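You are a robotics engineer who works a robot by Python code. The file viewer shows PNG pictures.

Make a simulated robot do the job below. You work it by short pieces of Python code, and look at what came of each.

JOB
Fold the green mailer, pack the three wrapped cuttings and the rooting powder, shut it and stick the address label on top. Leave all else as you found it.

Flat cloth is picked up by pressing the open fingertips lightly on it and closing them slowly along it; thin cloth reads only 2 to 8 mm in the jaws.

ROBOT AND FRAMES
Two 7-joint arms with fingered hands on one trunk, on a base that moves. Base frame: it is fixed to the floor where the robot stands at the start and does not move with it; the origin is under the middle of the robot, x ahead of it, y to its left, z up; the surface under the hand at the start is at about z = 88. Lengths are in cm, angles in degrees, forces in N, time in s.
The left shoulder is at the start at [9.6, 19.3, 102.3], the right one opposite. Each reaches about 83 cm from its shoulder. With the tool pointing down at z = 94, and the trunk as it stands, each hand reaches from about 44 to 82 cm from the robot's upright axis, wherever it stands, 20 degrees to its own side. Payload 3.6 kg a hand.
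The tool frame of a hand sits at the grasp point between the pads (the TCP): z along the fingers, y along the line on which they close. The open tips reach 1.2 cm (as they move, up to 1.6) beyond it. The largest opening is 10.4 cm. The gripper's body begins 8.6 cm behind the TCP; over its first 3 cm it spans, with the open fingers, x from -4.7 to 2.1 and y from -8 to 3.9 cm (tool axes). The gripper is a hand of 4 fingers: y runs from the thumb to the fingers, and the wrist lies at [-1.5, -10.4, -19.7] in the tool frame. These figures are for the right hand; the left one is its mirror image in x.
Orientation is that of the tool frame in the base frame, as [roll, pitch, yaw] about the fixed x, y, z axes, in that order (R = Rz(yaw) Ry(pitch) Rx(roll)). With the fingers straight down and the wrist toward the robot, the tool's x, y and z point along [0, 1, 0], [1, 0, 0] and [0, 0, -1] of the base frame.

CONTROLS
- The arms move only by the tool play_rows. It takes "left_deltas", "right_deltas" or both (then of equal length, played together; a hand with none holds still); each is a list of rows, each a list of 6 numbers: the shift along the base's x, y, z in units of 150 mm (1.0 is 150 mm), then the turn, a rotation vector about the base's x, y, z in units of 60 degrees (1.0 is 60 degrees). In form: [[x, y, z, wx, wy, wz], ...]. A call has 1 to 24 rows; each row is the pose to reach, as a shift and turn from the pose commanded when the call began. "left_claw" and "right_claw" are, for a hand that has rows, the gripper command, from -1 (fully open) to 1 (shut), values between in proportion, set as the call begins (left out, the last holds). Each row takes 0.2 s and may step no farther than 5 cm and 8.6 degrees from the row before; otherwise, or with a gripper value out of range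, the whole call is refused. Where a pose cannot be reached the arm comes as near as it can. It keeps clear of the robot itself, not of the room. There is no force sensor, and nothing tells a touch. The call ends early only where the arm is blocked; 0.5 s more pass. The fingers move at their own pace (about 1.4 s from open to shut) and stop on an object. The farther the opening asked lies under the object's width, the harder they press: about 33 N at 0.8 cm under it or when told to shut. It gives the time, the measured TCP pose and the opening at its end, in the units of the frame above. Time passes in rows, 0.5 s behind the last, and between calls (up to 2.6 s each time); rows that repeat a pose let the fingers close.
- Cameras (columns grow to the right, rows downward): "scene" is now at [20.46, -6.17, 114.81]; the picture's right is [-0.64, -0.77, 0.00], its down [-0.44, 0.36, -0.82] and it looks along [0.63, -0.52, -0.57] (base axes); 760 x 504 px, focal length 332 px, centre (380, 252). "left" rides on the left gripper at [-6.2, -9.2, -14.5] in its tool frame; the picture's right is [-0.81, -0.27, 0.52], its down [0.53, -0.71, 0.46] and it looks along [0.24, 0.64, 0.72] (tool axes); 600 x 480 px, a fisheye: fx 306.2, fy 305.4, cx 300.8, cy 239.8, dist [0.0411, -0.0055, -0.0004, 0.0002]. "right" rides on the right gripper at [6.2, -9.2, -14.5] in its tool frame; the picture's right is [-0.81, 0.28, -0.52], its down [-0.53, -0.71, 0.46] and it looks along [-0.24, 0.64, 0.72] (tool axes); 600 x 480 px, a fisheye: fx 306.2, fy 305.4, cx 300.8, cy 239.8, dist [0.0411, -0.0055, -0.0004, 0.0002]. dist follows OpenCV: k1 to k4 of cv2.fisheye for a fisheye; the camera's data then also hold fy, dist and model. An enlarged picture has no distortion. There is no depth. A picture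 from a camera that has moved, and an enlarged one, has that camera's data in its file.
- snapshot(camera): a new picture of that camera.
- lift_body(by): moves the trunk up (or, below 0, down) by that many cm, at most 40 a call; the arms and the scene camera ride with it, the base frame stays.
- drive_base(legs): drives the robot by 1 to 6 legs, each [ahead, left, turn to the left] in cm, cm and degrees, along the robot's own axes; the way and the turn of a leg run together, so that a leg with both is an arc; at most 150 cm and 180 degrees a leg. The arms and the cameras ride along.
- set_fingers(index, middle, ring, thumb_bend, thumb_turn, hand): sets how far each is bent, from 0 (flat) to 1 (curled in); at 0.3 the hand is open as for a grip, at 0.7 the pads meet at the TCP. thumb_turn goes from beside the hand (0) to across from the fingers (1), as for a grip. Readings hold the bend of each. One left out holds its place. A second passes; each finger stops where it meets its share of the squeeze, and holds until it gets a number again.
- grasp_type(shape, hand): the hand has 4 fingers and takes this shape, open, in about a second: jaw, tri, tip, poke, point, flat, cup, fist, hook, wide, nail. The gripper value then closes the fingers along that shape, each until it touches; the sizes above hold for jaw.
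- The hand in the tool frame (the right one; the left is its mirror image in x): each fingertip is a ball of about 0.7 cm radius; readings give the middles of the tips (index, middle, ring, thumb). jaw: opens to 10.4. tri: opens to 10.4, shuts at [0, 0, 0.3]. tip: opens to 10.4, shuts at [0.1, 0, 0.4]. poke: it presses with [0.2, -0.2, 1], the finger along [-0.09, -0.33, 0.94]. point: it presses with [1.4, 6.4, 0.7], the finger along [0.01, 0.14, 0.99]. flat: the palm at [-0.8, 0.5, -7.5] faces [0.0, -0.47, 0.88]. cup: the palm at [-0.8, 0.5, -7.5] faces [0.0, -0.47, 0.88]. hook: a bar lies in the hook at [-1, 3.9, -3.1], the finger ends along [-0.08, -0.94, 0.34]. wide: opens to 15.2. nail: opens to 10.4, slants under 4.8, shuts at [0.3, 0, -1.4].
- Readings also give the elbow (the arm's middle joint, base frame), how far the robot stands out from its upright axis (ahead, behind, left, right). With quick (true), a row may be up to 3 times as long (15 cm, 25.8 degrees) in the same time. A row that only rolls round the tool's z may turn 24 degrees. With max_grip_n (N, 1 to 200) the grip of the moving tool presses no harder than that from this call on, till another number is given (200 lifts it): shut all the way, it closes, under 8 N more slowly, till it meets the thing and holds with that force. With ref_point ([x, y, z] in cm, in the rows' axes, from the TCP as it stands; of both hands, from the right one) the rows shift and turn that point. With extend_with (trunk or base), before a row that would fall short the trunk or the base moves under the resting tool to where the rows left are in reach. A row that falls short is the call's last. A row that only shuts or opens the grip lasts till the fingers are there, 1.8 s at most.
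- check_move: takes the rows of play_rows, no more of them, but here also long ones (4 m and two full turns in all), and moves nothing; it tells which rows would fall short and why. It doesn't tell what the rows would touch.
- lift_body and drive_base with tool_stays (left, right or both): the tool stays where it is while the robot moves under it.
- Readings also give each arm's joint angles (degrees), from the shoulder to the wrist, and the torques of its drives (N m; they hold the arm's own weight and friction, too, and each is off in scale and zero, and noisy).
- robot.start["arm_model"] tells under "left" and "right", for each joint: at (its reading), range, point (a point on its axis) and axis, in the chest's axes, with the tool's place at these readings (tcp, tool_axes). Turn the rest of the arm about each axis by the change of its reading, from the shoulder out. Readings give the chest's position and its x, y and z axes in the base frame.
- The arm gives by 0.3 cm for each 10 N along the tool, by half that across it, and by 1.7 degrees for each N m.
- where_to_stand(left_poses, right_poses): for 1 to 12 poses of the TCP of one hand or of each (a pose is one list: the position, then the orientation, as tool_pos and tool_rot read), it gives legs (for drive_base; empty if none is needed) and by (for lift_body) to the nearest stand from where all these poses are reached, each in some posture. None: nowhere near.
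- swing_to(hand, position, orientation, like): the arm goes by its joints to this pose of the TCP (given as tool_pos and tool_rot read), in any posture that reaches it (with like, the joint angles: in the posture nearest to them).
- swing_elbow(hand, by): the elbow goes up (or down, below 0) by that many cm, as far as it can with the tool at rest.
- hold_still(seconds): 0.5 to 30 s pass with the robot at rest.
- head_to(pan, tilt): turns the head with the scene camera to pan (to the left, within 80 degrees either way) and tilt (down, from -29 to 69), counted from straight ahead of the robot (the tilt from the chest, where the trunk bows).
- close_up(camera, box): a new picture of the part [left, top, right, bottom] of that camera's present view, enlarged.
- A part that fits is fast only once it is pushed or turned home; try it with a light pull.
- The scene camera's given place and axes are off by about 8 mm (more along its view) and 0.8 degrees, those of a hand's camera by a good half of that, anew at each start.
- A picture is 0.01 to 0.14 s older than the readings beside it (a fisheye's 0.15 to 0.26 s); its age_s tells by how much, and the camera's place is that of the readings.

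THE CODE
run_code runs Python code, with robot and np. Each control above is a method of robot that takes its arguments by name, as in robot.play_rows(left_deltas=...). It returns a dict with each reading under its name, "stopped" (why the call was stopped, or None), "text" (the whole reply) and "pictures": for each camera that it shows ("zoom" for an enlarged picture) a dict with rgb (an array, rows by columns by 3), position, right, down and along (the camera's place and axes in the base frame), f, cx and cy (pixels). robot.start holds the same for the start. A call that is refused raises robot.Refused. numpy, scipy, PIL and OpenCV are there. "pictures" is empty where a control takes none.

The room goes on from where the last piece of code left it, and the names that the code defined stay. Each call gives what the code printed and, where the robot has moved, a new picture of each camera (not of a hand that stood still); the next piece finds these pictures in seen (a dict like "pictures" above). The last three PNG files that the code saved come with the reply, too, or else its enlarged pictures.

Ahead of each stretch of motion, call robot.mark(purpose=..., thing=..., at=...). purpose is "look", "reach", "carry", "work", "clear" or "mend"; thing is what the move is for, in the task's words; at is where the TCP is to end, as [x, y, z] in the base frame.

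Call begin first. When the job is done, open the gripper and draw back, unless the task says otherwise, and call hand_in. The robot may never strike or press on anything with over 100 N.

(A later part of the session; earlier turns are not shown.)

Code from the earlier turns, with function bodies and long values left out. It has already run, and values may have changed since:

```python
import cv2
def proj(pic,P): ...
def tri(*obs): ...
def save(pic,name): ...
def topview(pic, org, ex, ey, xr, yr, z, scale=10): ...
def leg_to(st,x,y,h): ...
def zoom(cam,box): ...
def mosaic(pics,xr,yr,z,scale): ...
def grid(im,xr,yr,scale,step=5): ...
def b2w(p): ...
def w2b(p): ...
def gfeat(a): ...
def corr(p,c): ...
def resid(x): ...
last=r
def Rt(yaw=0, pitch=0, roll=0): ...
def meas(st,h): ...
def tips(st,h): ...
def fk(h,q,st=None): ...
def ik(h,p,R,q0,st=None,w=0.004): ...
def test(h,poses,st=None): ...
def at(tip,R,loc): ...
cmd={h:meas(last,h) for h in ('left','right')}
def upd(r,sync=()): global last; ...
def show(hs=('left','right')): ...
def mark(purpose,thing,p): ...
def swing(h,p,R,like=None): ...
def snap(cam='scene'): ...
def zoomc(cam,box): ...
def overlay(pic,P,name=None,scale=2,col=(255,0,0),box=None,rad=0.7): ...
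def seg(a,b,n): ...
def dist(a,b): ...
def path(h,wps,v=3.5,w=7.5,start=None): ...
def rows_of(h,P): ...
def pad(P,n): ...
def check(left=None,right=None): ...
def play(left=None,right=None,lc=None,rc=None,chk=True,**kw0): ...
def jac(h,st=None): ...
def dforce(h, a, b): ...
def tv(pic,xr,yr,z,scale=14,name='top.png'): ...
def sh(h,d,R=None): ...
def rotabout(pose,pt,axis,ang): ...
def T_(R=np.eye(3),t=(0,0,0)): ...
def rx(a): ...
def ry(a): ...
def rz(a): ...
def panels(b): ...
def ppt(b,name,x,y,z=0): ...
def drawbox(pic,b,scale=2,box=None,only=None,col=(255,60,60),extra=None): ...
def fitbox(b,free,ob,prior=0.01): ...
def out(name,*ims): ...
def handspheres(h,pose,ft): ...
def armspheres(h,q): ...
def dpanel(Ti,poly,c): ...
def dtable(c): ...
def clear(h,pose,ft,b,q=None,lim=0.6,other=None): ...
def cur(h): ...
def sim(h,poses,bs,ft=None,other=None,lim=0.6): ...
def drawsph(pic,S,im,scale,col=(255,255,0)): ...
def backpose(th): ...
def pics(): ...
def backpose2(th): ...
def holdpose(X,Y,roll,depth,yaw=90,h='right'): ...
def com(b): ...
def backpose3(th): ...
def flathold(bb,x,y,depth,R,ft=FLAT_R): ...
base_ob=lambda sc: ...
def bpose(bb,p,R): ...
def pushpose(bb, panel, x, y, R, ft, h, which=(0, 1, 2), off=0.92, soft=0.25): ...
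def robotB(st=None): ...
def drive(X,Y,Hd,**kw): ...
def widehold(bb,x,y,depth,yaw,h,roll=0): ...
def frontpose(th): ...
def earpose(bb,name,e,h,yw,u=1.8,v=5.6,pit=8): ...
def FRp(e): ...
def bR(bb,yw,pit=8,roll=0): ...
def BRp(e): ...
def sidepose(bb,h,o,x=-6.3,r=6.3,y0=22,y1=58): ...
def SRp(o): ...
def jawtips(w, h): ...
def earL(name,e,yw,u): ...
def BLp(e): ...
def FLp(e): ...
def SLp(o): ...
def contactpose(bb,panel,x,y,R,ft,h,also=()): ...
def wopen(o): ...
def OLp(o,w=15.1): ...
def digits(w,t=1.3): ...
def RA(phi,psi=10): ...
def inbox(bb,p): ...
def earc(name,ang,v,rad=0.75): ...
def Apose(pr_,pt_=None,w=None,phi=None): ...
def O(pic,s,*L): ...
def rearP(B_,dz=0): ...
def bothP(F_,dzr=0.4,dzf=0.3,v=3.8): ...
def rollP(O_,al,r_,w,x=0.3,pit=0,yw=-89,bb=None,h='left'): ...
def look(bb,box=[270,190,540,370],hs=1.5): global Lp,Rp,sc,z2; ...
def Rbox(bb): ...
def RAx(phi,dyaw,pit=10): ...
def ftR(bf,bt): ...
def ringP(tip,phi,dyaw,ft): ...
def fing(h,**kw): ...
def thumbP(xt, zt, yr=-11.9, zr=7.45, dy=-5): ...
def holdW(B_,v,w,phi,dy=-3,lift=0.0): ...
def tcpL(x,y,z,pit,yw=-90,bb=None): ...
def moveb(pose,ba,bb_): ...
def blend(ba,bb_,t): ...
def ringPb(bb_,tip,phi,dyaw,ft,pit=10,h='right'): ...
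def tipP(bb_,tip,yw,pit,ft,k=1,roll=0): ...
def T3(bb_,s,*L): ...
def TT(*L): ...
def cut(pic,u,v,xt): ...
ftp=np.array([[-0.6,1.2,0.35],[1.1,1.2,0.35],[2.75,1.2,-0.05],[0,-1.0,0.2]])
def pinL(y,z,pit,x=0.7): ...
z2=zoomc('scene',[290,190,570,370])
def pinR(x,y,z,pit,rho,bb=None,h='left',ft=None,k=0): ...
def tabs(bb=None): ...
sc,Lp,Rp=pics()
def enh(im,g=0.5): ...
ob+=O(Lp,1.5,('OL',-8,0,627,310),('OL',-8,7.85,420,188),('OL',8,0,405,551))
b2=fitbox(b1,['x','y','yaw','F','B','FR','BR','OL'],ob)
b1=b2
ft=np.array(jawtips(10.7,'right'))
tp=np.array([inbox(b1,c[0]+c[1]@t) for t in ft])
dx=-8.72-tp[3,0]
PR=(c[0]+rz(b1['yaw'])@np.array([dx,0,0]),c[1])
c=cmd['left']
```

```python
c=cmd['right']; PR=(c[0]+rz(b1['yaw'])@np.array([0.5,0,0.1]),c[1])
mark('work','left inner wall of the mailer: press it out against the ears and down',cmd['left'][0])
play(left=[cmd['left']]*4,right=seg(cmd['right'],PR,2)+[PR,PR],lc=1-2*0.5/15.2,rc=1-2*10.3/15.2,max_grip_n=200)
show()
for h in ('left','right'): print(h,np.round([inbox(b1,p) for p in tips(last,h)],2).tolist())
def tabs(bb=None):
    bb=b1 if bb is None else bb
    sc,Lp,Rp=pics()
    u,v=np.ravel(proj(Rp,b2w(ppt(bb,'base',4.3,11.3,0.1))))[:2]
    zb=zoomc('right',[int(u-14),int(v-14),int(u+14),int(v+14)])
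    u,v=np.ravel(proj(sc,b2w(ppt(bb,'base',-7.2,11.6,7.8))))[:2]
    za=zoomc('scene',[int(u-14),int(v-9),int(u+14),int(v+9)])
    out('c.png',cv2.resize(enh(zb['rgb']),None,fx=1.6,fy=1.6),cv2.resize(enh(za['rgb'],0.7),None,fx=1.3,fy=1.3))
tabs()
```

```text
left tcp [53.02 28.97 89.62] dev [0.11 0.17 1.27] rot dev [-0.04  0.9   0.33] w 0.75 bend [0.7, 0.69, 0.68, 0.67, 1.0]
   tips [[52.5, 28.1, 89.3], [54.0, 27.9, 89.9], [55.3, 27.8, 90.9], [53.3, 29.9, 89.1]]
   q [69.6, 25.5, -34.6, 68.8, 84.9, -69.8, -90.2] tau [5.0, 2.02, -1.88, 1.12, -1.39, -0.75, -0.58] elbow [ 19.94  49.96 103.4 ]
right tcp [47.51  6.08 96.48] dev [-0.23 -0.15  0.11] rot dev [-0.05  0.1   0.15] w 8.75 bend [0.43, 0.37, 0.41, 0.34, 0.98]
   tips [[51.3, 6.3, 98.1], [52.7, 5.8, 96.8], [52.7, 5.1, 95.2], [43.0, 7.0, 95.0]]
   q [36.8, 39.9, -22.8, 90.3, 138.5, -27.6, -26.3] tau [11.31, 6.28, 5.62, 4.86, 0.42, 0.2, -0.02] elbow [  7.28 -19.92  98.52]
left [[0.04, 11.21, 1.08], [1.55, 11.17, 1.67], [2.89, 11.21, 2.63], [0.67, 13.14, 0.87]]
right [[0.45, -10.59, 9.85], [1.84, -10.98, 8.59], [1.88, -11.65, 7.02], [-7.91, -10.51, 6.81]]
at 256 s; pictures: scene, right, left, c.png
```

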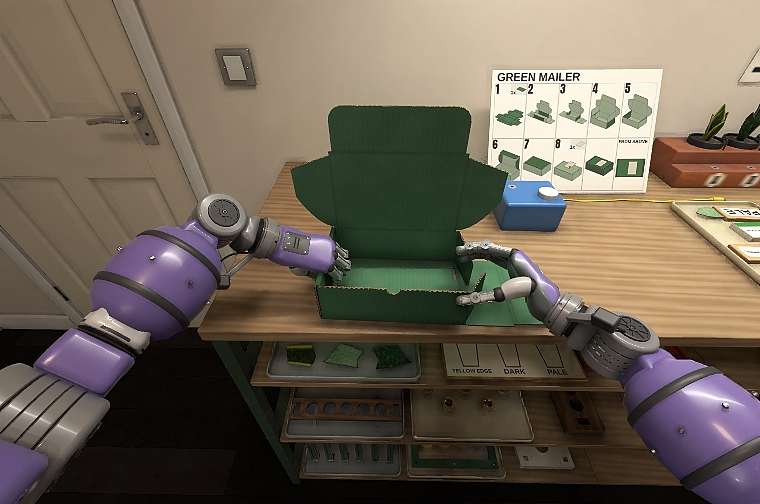

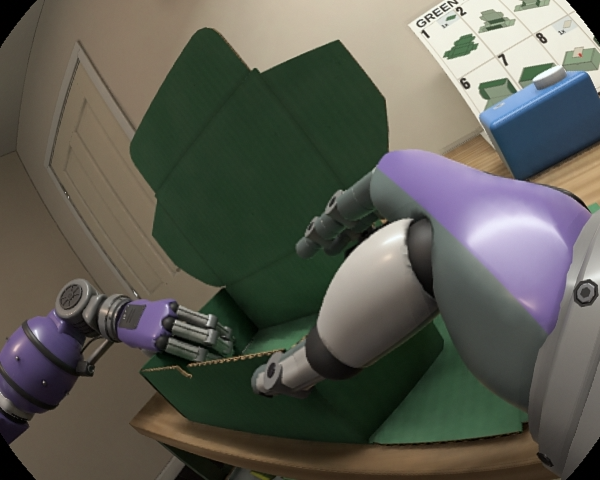

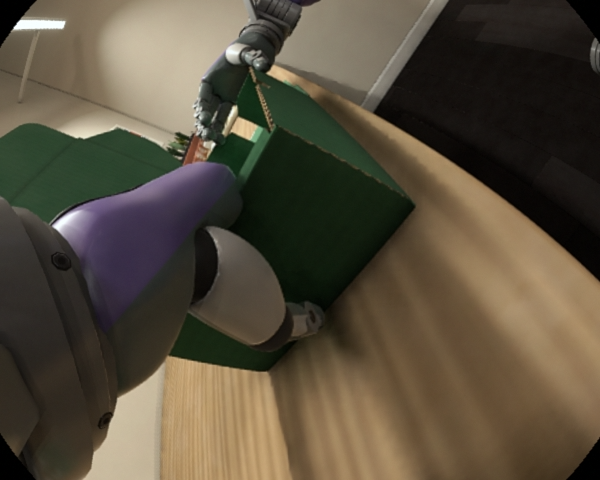

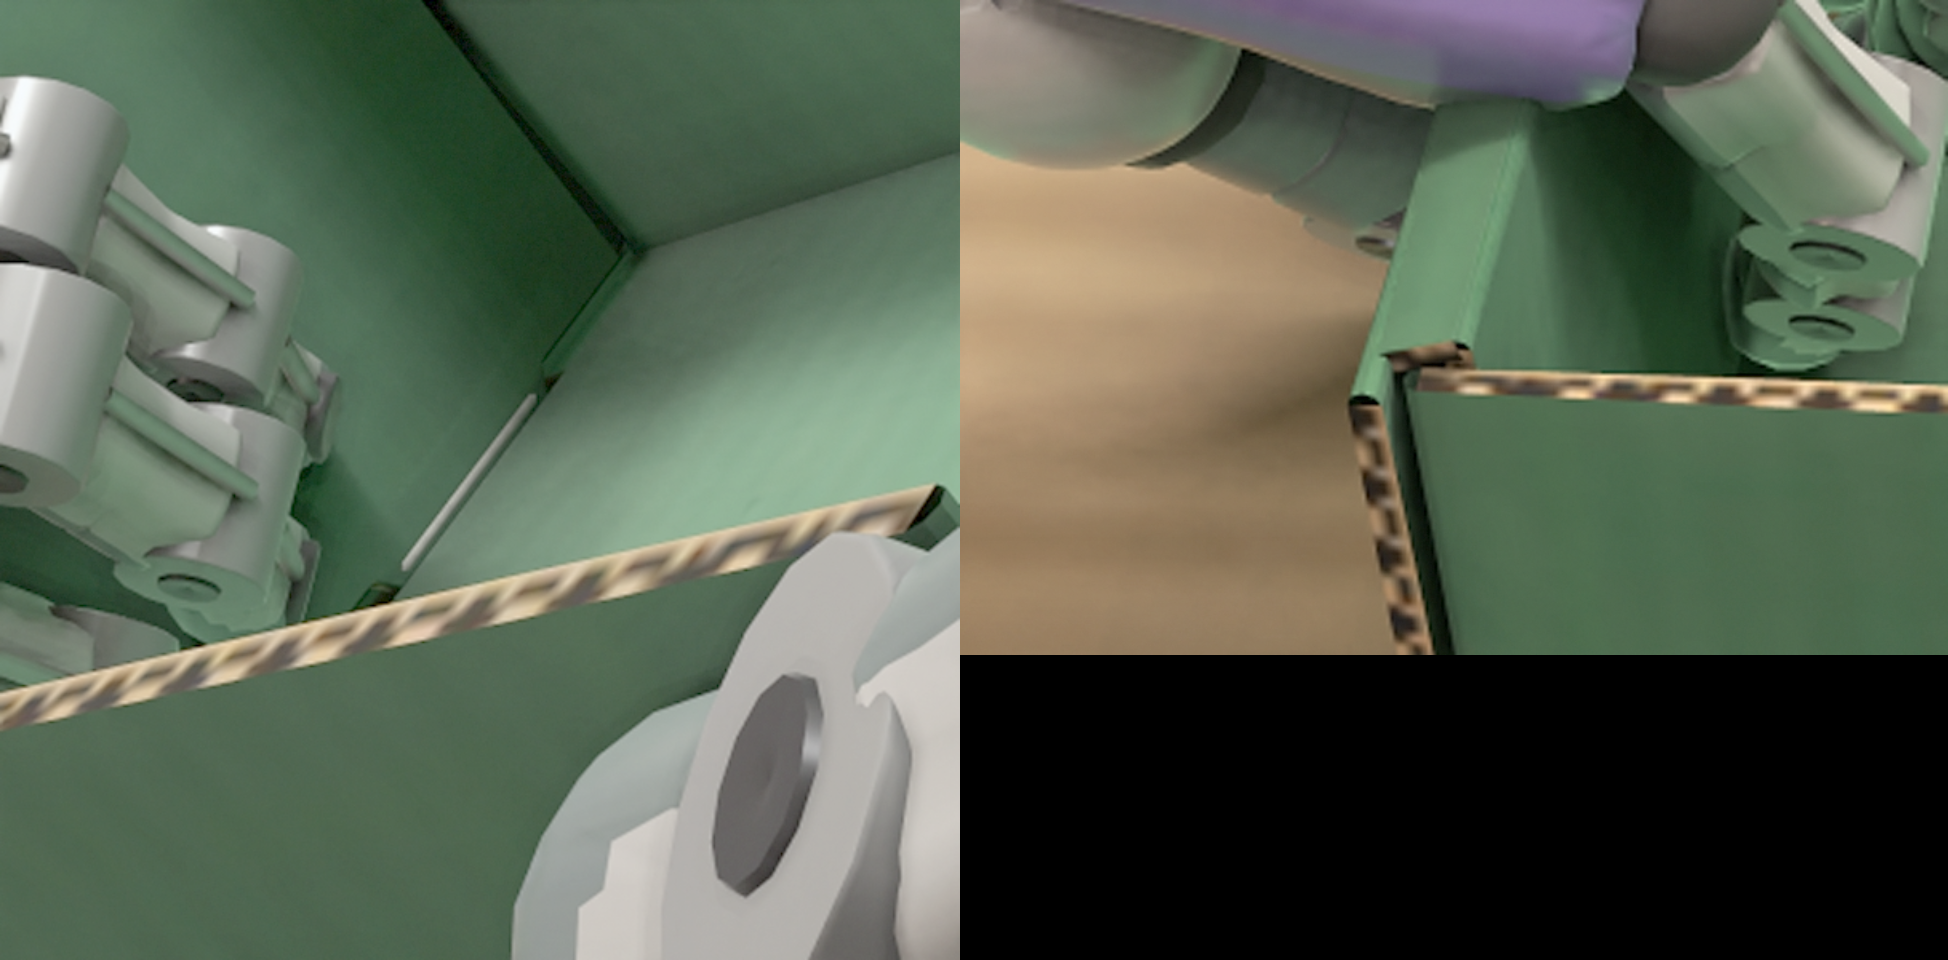

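```python
sc,Lp,Rp=pics()
tp=tips(last,'left')
u,v=np.ravel(proj(Lp,b2w(tp[3])))[:2]
z1=zoomc('left',[int(u-50),int(v-40),int(u+50),int(v+60)])
u,v=np.ravel(proj(Rp,b2w(ppt(b1,'base',-3,11.6,8.0))))[:2]
z3=zoomc('right',[int(u-40),int(v-40),int(u+40),int(v+40)])
out('a.png',cv2.resize(enh(z1['rgb'],.7),None,fx=1.6,fy=1.6),cv2.resize(enh(z3['rgb'],.7),None,fx=1.6,fy=1.6))
u,v=np.ravel(proj(Lp,b2w(ppt(b1,'base',-3,11.8,8.0))))[:2]
z4=zoomc('left',[int(u-45),int(v-45),int(u+45),int(v+45)])
u,v=np.ravel(proj(sc,b2w(ppt(b1,'base',2,-13,4.0))))[:2]
z5=zoomc('scene',[int(u-45),int(v-40),int(u+45),int(v+50)])
out('b.png',cv2.resize(enh(z4['rgb'],.7),None,fx=1.5,fy=1.5),cv2.resize(enh(z5['rgb'],.7),None,fx=1.4,fy=1.4))
```

```text
at 256 s; pictures: a.png, b.png
```

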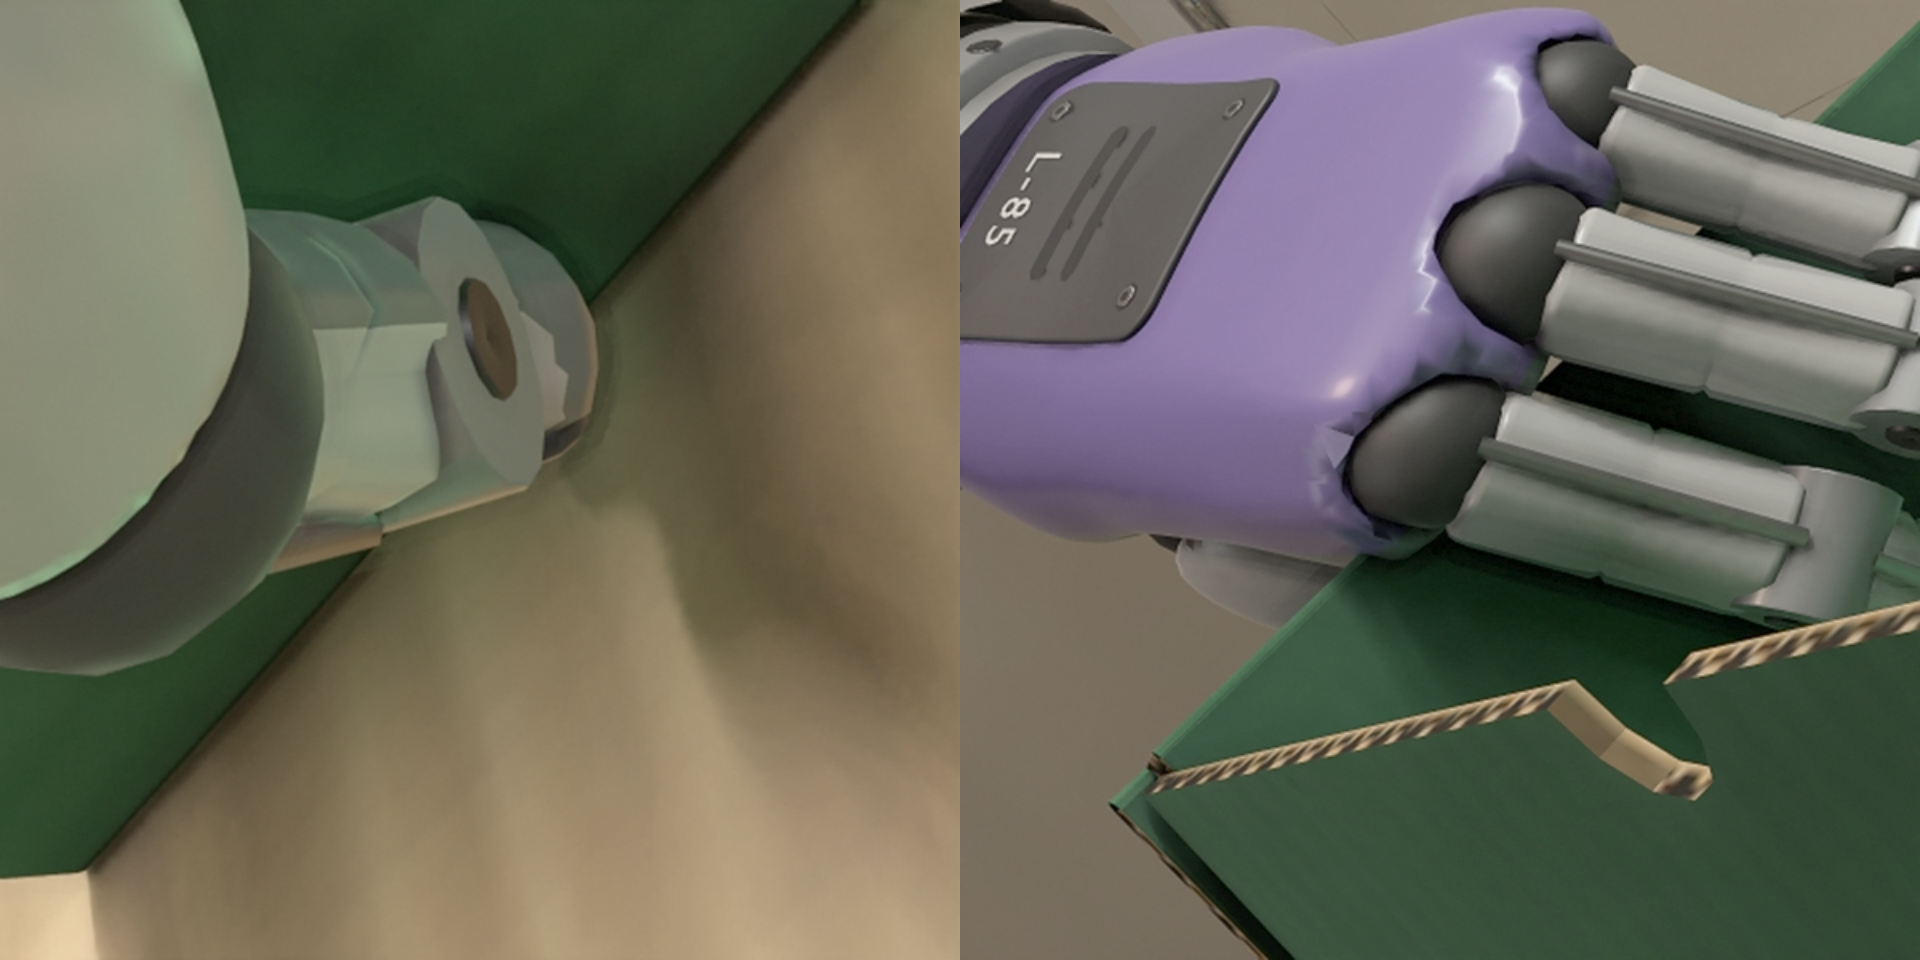

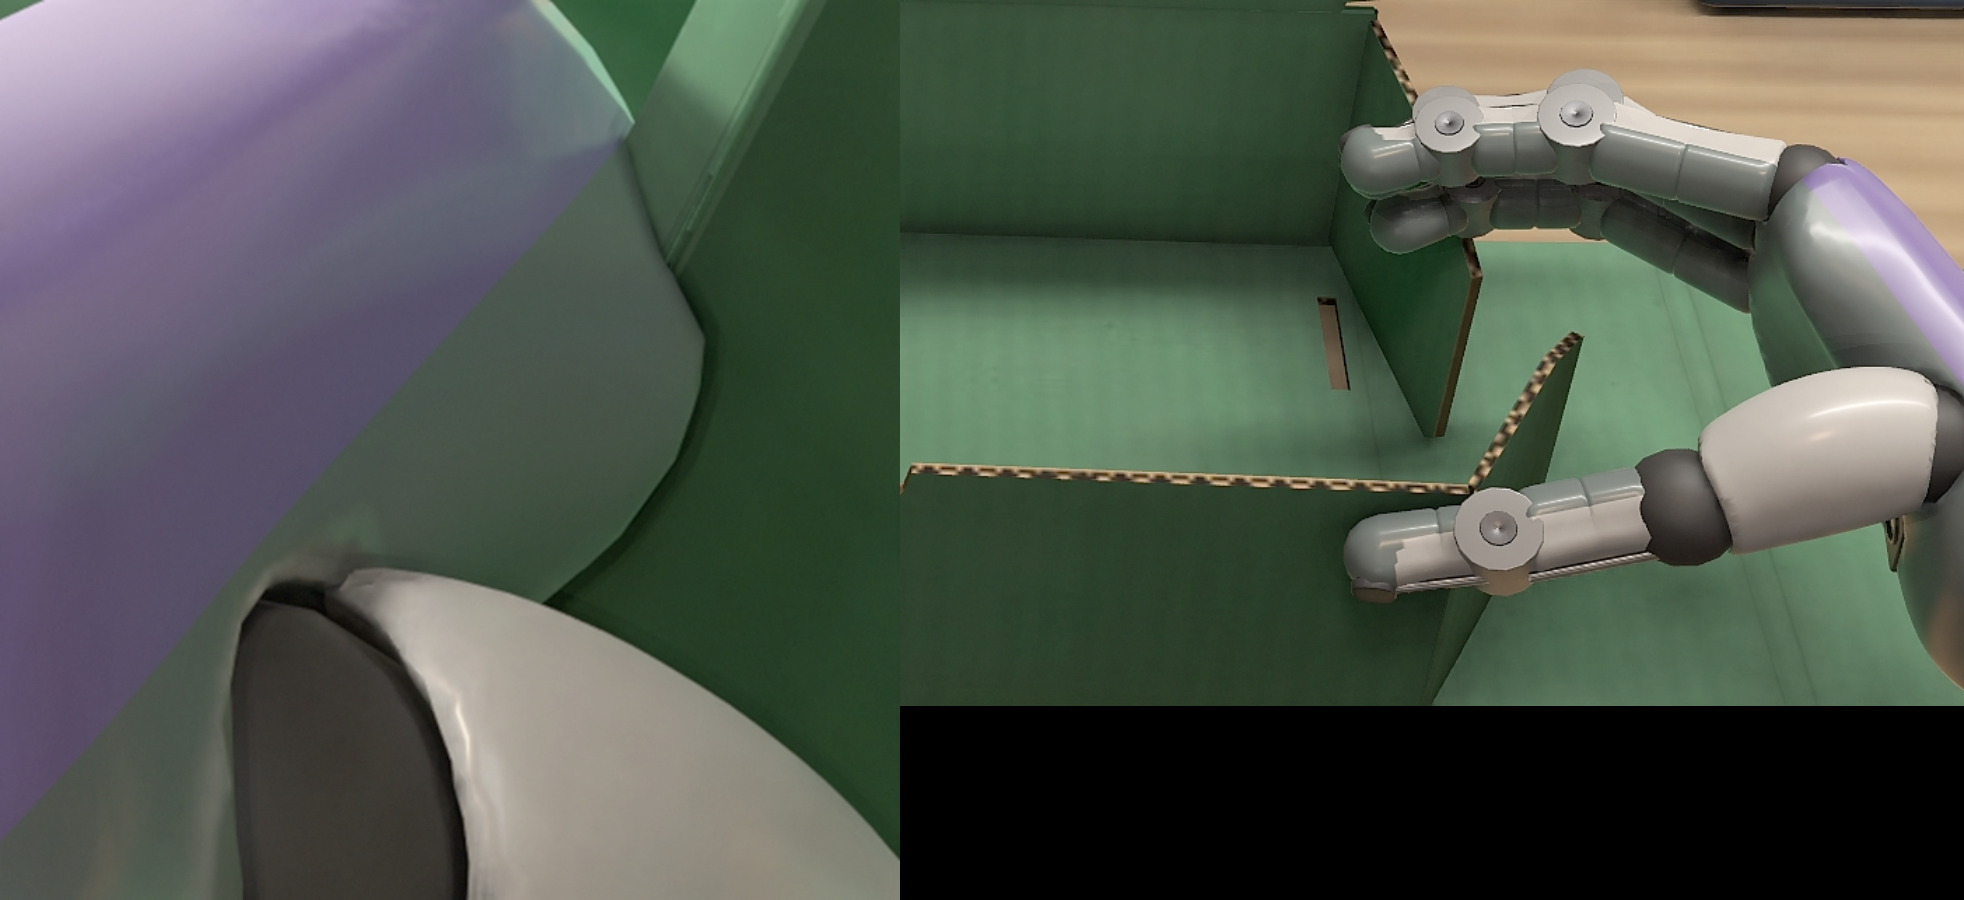

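```python
P=sh('left',(0,0,-0.55))
mark('work','left inner wall of the mailer: press its top down',P[0])
play(left=seg(cmd['left'],P,2)+[P])
show()
for h in ('left','right'): print(h,np.round([inbox(b1,p) for p in tips(last,h)],2).tolist())
tabs()
```

```text
left tcp [52.88 28.9  89.46] dev [-0.03  0.09  1.66] rot dev [-0.04  0.9   0.43] w 0.82 bend [0.7, 0.69, 0.69, 0.67, 1.0]
   tips [[52.5, 28.0, 89.2], [53.8, 27.8, 89.8], [55.2, 27.8, 90.7], [53.1, 29.9, 89.0]]
   q [69.6, 25.4, -34.6, 68.5, 84.9, -69.7, -90.4] tau [2.46, 1.63, -3.47, -1.27, -2.36, -0.88, -0.76] elbow [ 19.9   49.96 103.43]
right tcp [47.62  6.09 96.43] dev [-0.12 -0.14  0.06] rot dev [0.   0.06 0.06] w 9.62 bend [0.32, 0.33, 0.33, 0.34, 0.98]
   tips [[52.7, 6.0, 98.5], [53.3, 5.7, 97.0], [53.7, 4.9, 95.6], [42.3, 6.9, 94.8]]
   q [36.9, 39.8, -22.9, 90.4, 138.5, -27.3, -26.3] tau [10.44, 6.06, 6.06, 5.19, 0.41, -0.07, -0.04] elbow [  7.59 -20.    98.32]
left [[0.02, 11.17, 0.96], [1.37, 11.08, 1.61], [2.76, 11.12, 2.47], [0.56, 13.06, 0.78]]
right [[1.9, -10.74, 10.33], [2.44, -11.01, 8.74], [2.98, -11.75, 7.34], [-8.53, -10.59, 6.55]]
at 258 s; pictures: scene, right, c.png
```

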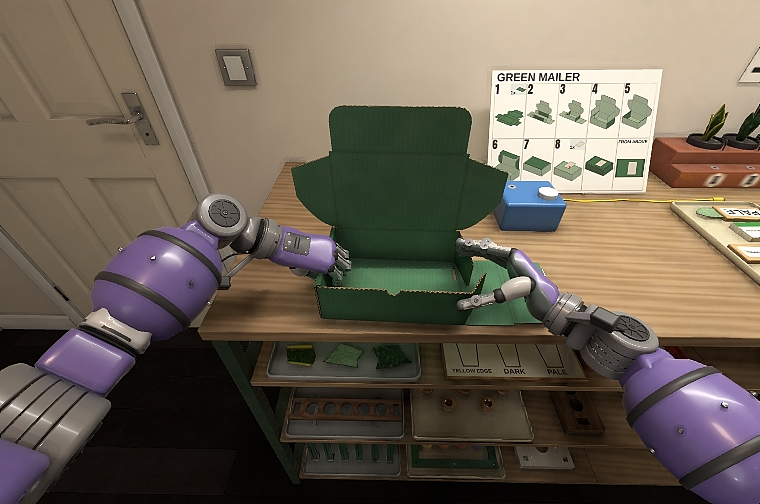

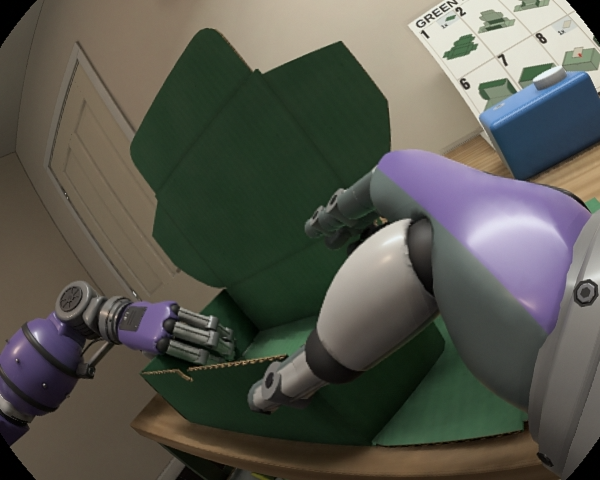

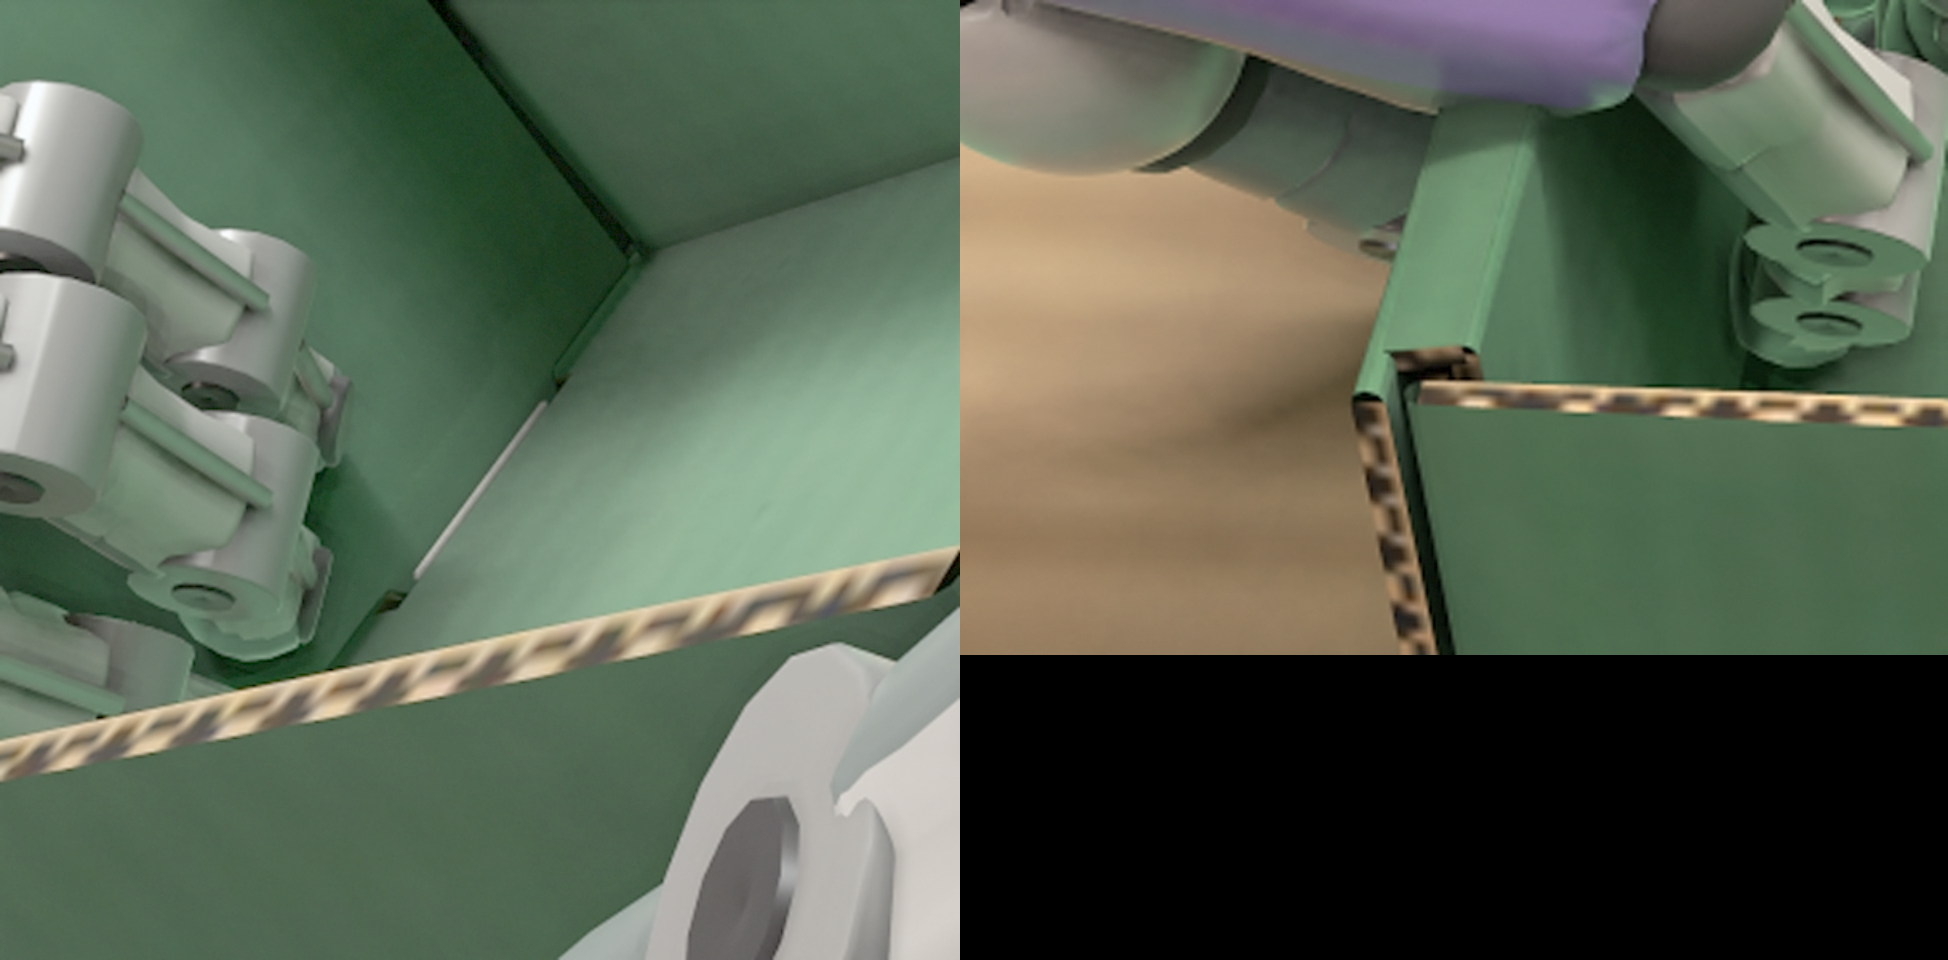

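```python
P=sh('left',(0,0,-0.5))
mark('work','left inner wall of the mailer: press its top down',P[0])
play(left=seg(cmd['left'],P,2)+[P])
show(('left',))
for h in ('left','right'): print(h,np.round([inbox(b1,p) for p in tips(last,h)],2).tolist())
tabs()
```

```text
left tcp [52.87 28.87 89.45] dev [-0.03  0.07  2.15] rot dev [-0.41  0.82  0.46] w 0.84 bend [0.7, 0.69, 0.69, 0.67, 1.0]
   tips [[52.5, 28.0, 89.2], [53.8, 27.8, 89.8], [55.2, 27.8, 90.7], [53.0, 29.9, 89.2]]
   q [69.6, 25.2, -34.5, 68.1, 85.1, -69.7, -90.7] tau [-2.05, 1.8, -6.2, -3.08, -3.35, -1.29, -0.86] elbow [ 20.    49.96 103.57]
left [[0.02, 11.14, 0.96], [1.37, 11.06, 1.61], [2.76, 11.11, 2.48], [0.45, 13.13, 0.93]]
right [[2.2, -10.78, 10.36], [2.69, -11.03, 8.83], [3.24, -11.73, 7.38], [-8.91, -10.69, 6.52]]
at 258 s; pictures: scene, c.png
```

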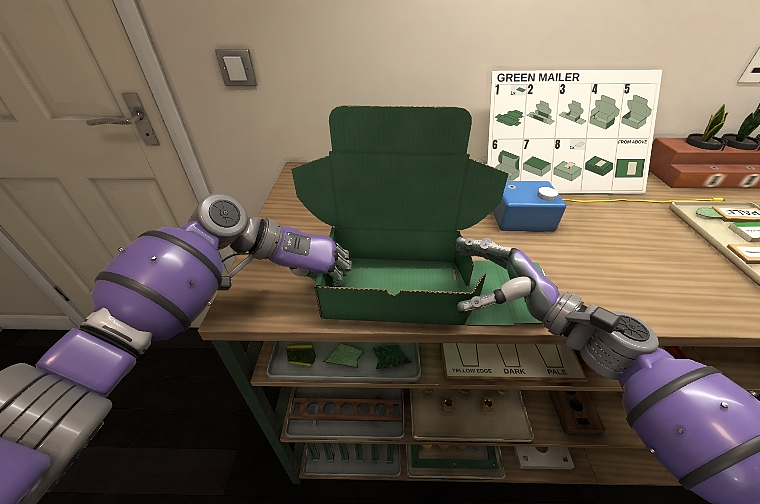

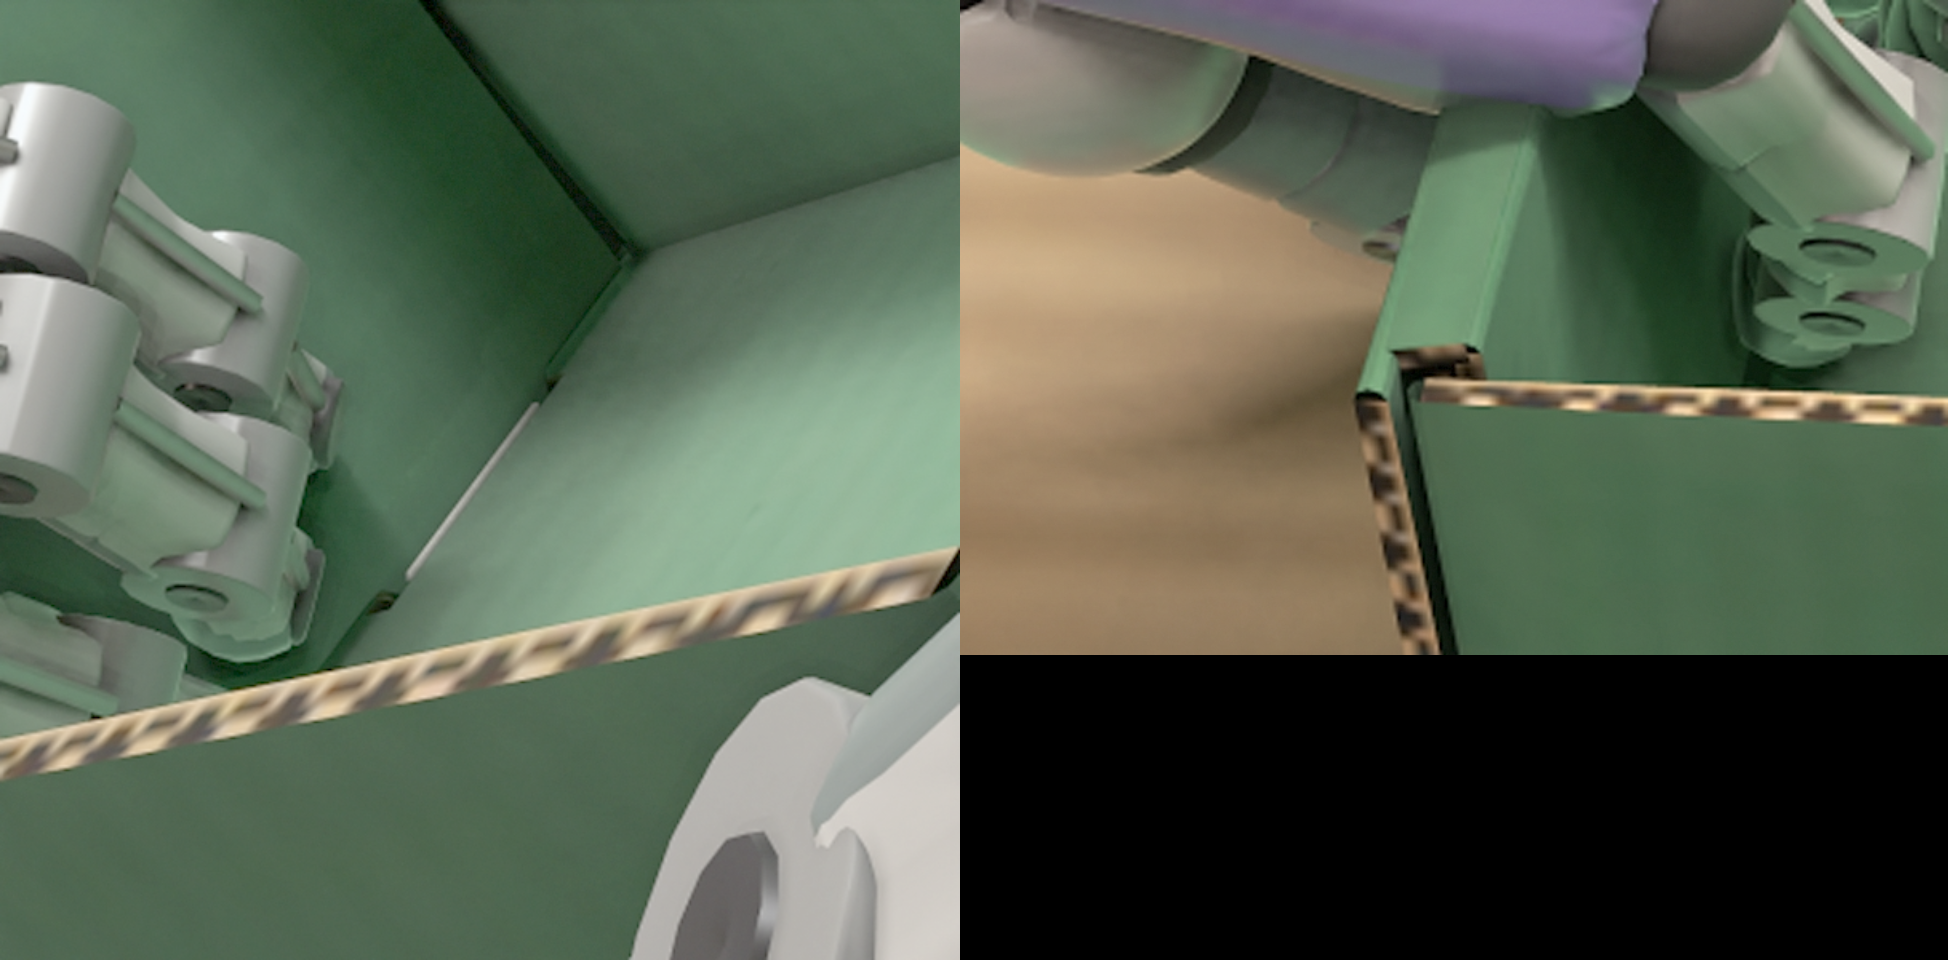

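```python
L=[sh('left',(0,-0.1,z)) for z in (0.7,1.1,1.4,2.2,3.0)]
mark('clear','left inner wall of the mailer: let go to see that it holds',L[-1][0])
play(left=L,lc=1-2*3.0/15.2)
show(('left',))
for h in ('left','right'): print(h,np.round([inbox(b1,p) for p in tips(last,h)],2).tolist())
tabs()
```

```text
left tcp [52.85 28.68 90.47] dev [-0.05 -0.02  0.17] rot dev [-0.   -0.    0.07] w 3.0 bend [0.59, 0.59, 0.59, 0.58, 1.0]
   tips [[52.1, 26.6, 90.2], [53.7, 26.5, 91.0], [55.1, 26.4, 92.0], [53.3, 30.9, 89.9]]
   q [69.5, 25.9, -34.2, 70.8, 84.5, -70.0, -89.4] tau [16.61, 2.4, 4.71, 4.37, 0.7, 0.33, -0.15] elbow [ 19.85  50.22 103.11]
left [[-0.19, 9.73, 1.93], [1.37, 9.75, 2.8], [2.74, 9.71, 3.75], [0.61, 14.09, 1.67]]
right [[2.47, -10.62, 10.46], [2.97, -10.87, 8.93], [3.41, -11.57, 7.47], [-8.63, -10.53, 6.62]]
at 260 s; pictures: scene, left, c.png
```

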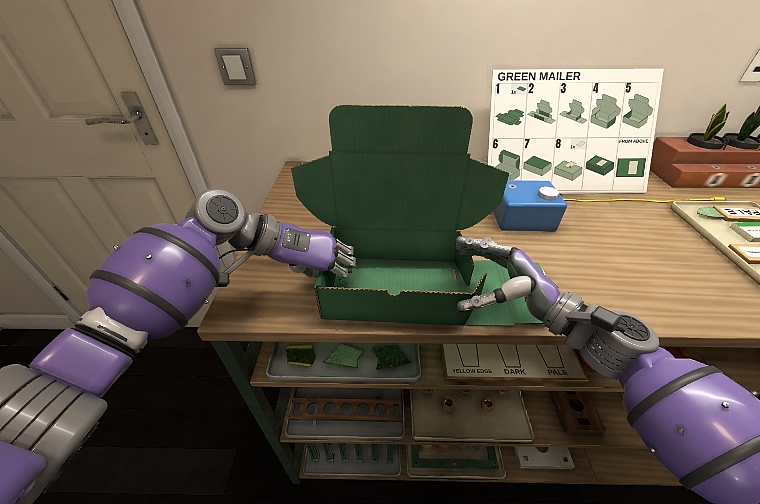

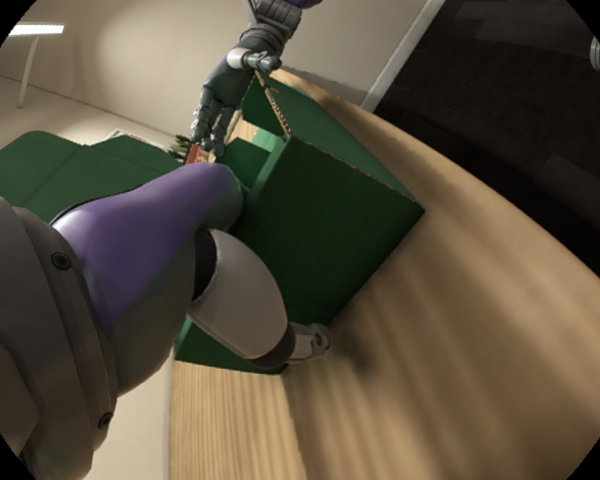

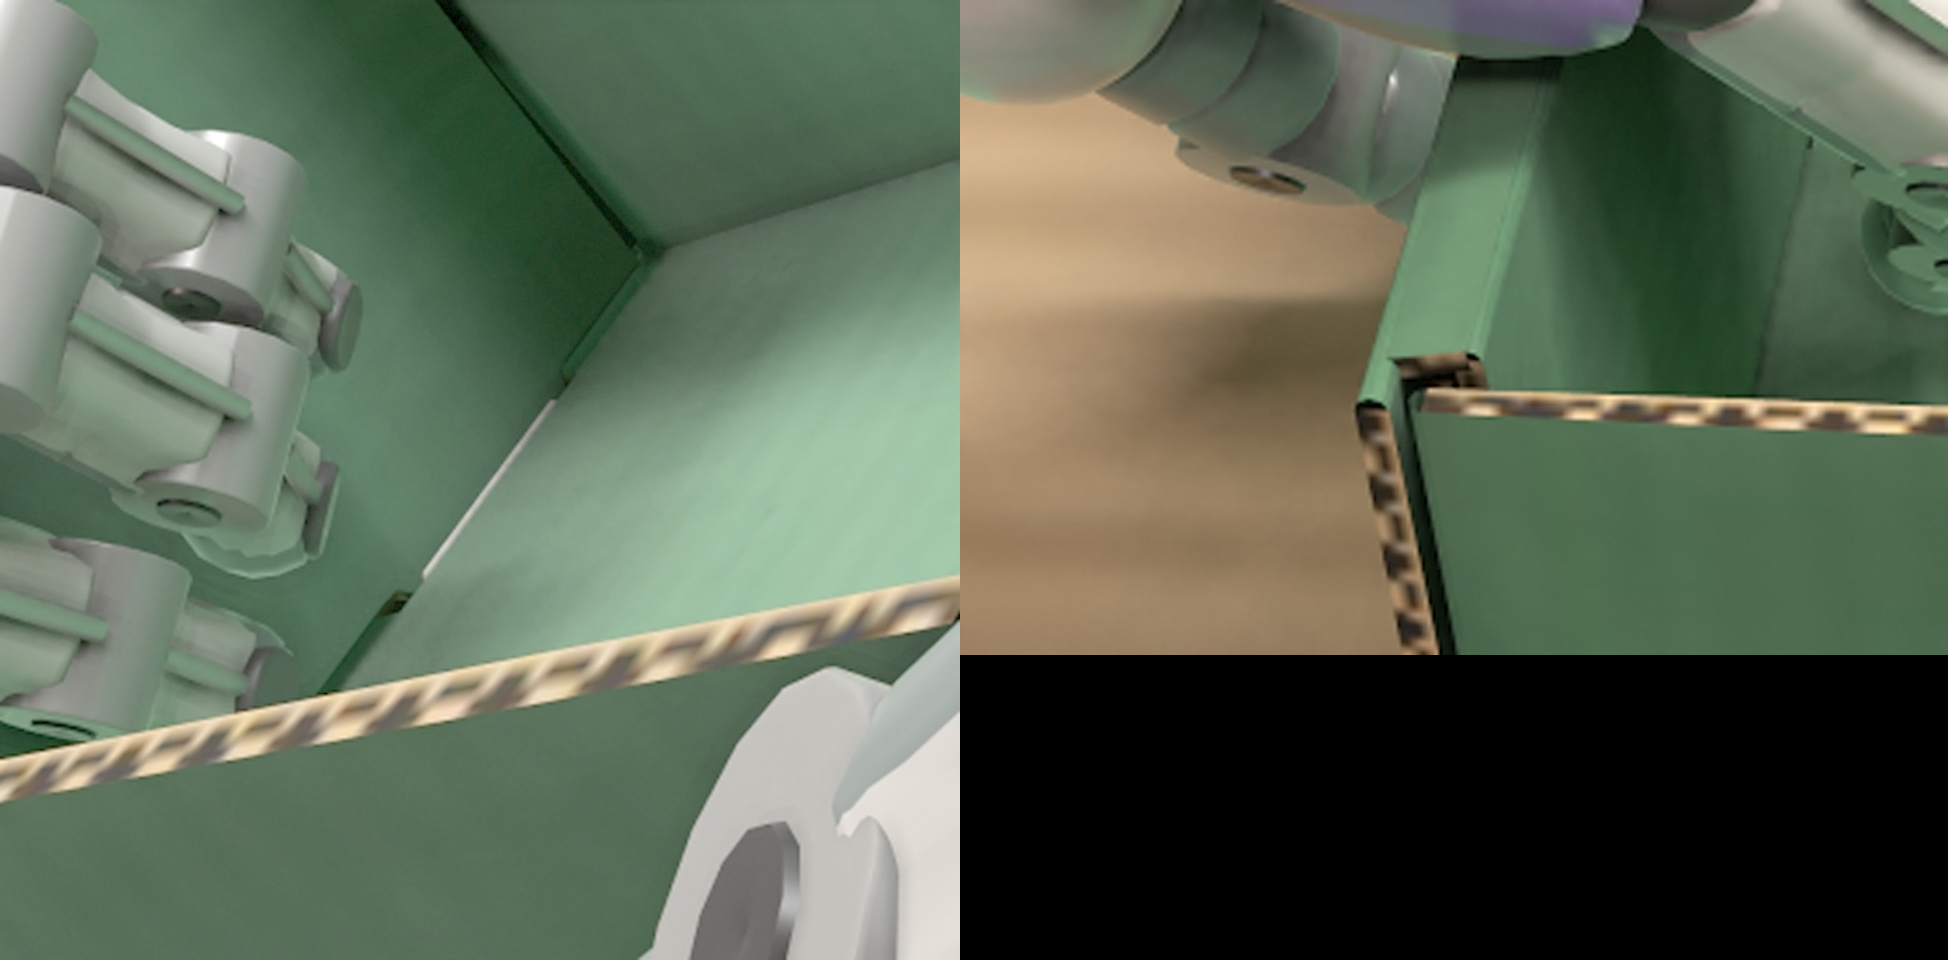

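```python
look(b1)
```

```text
at 260 s; pictures: a.png, b.png
```

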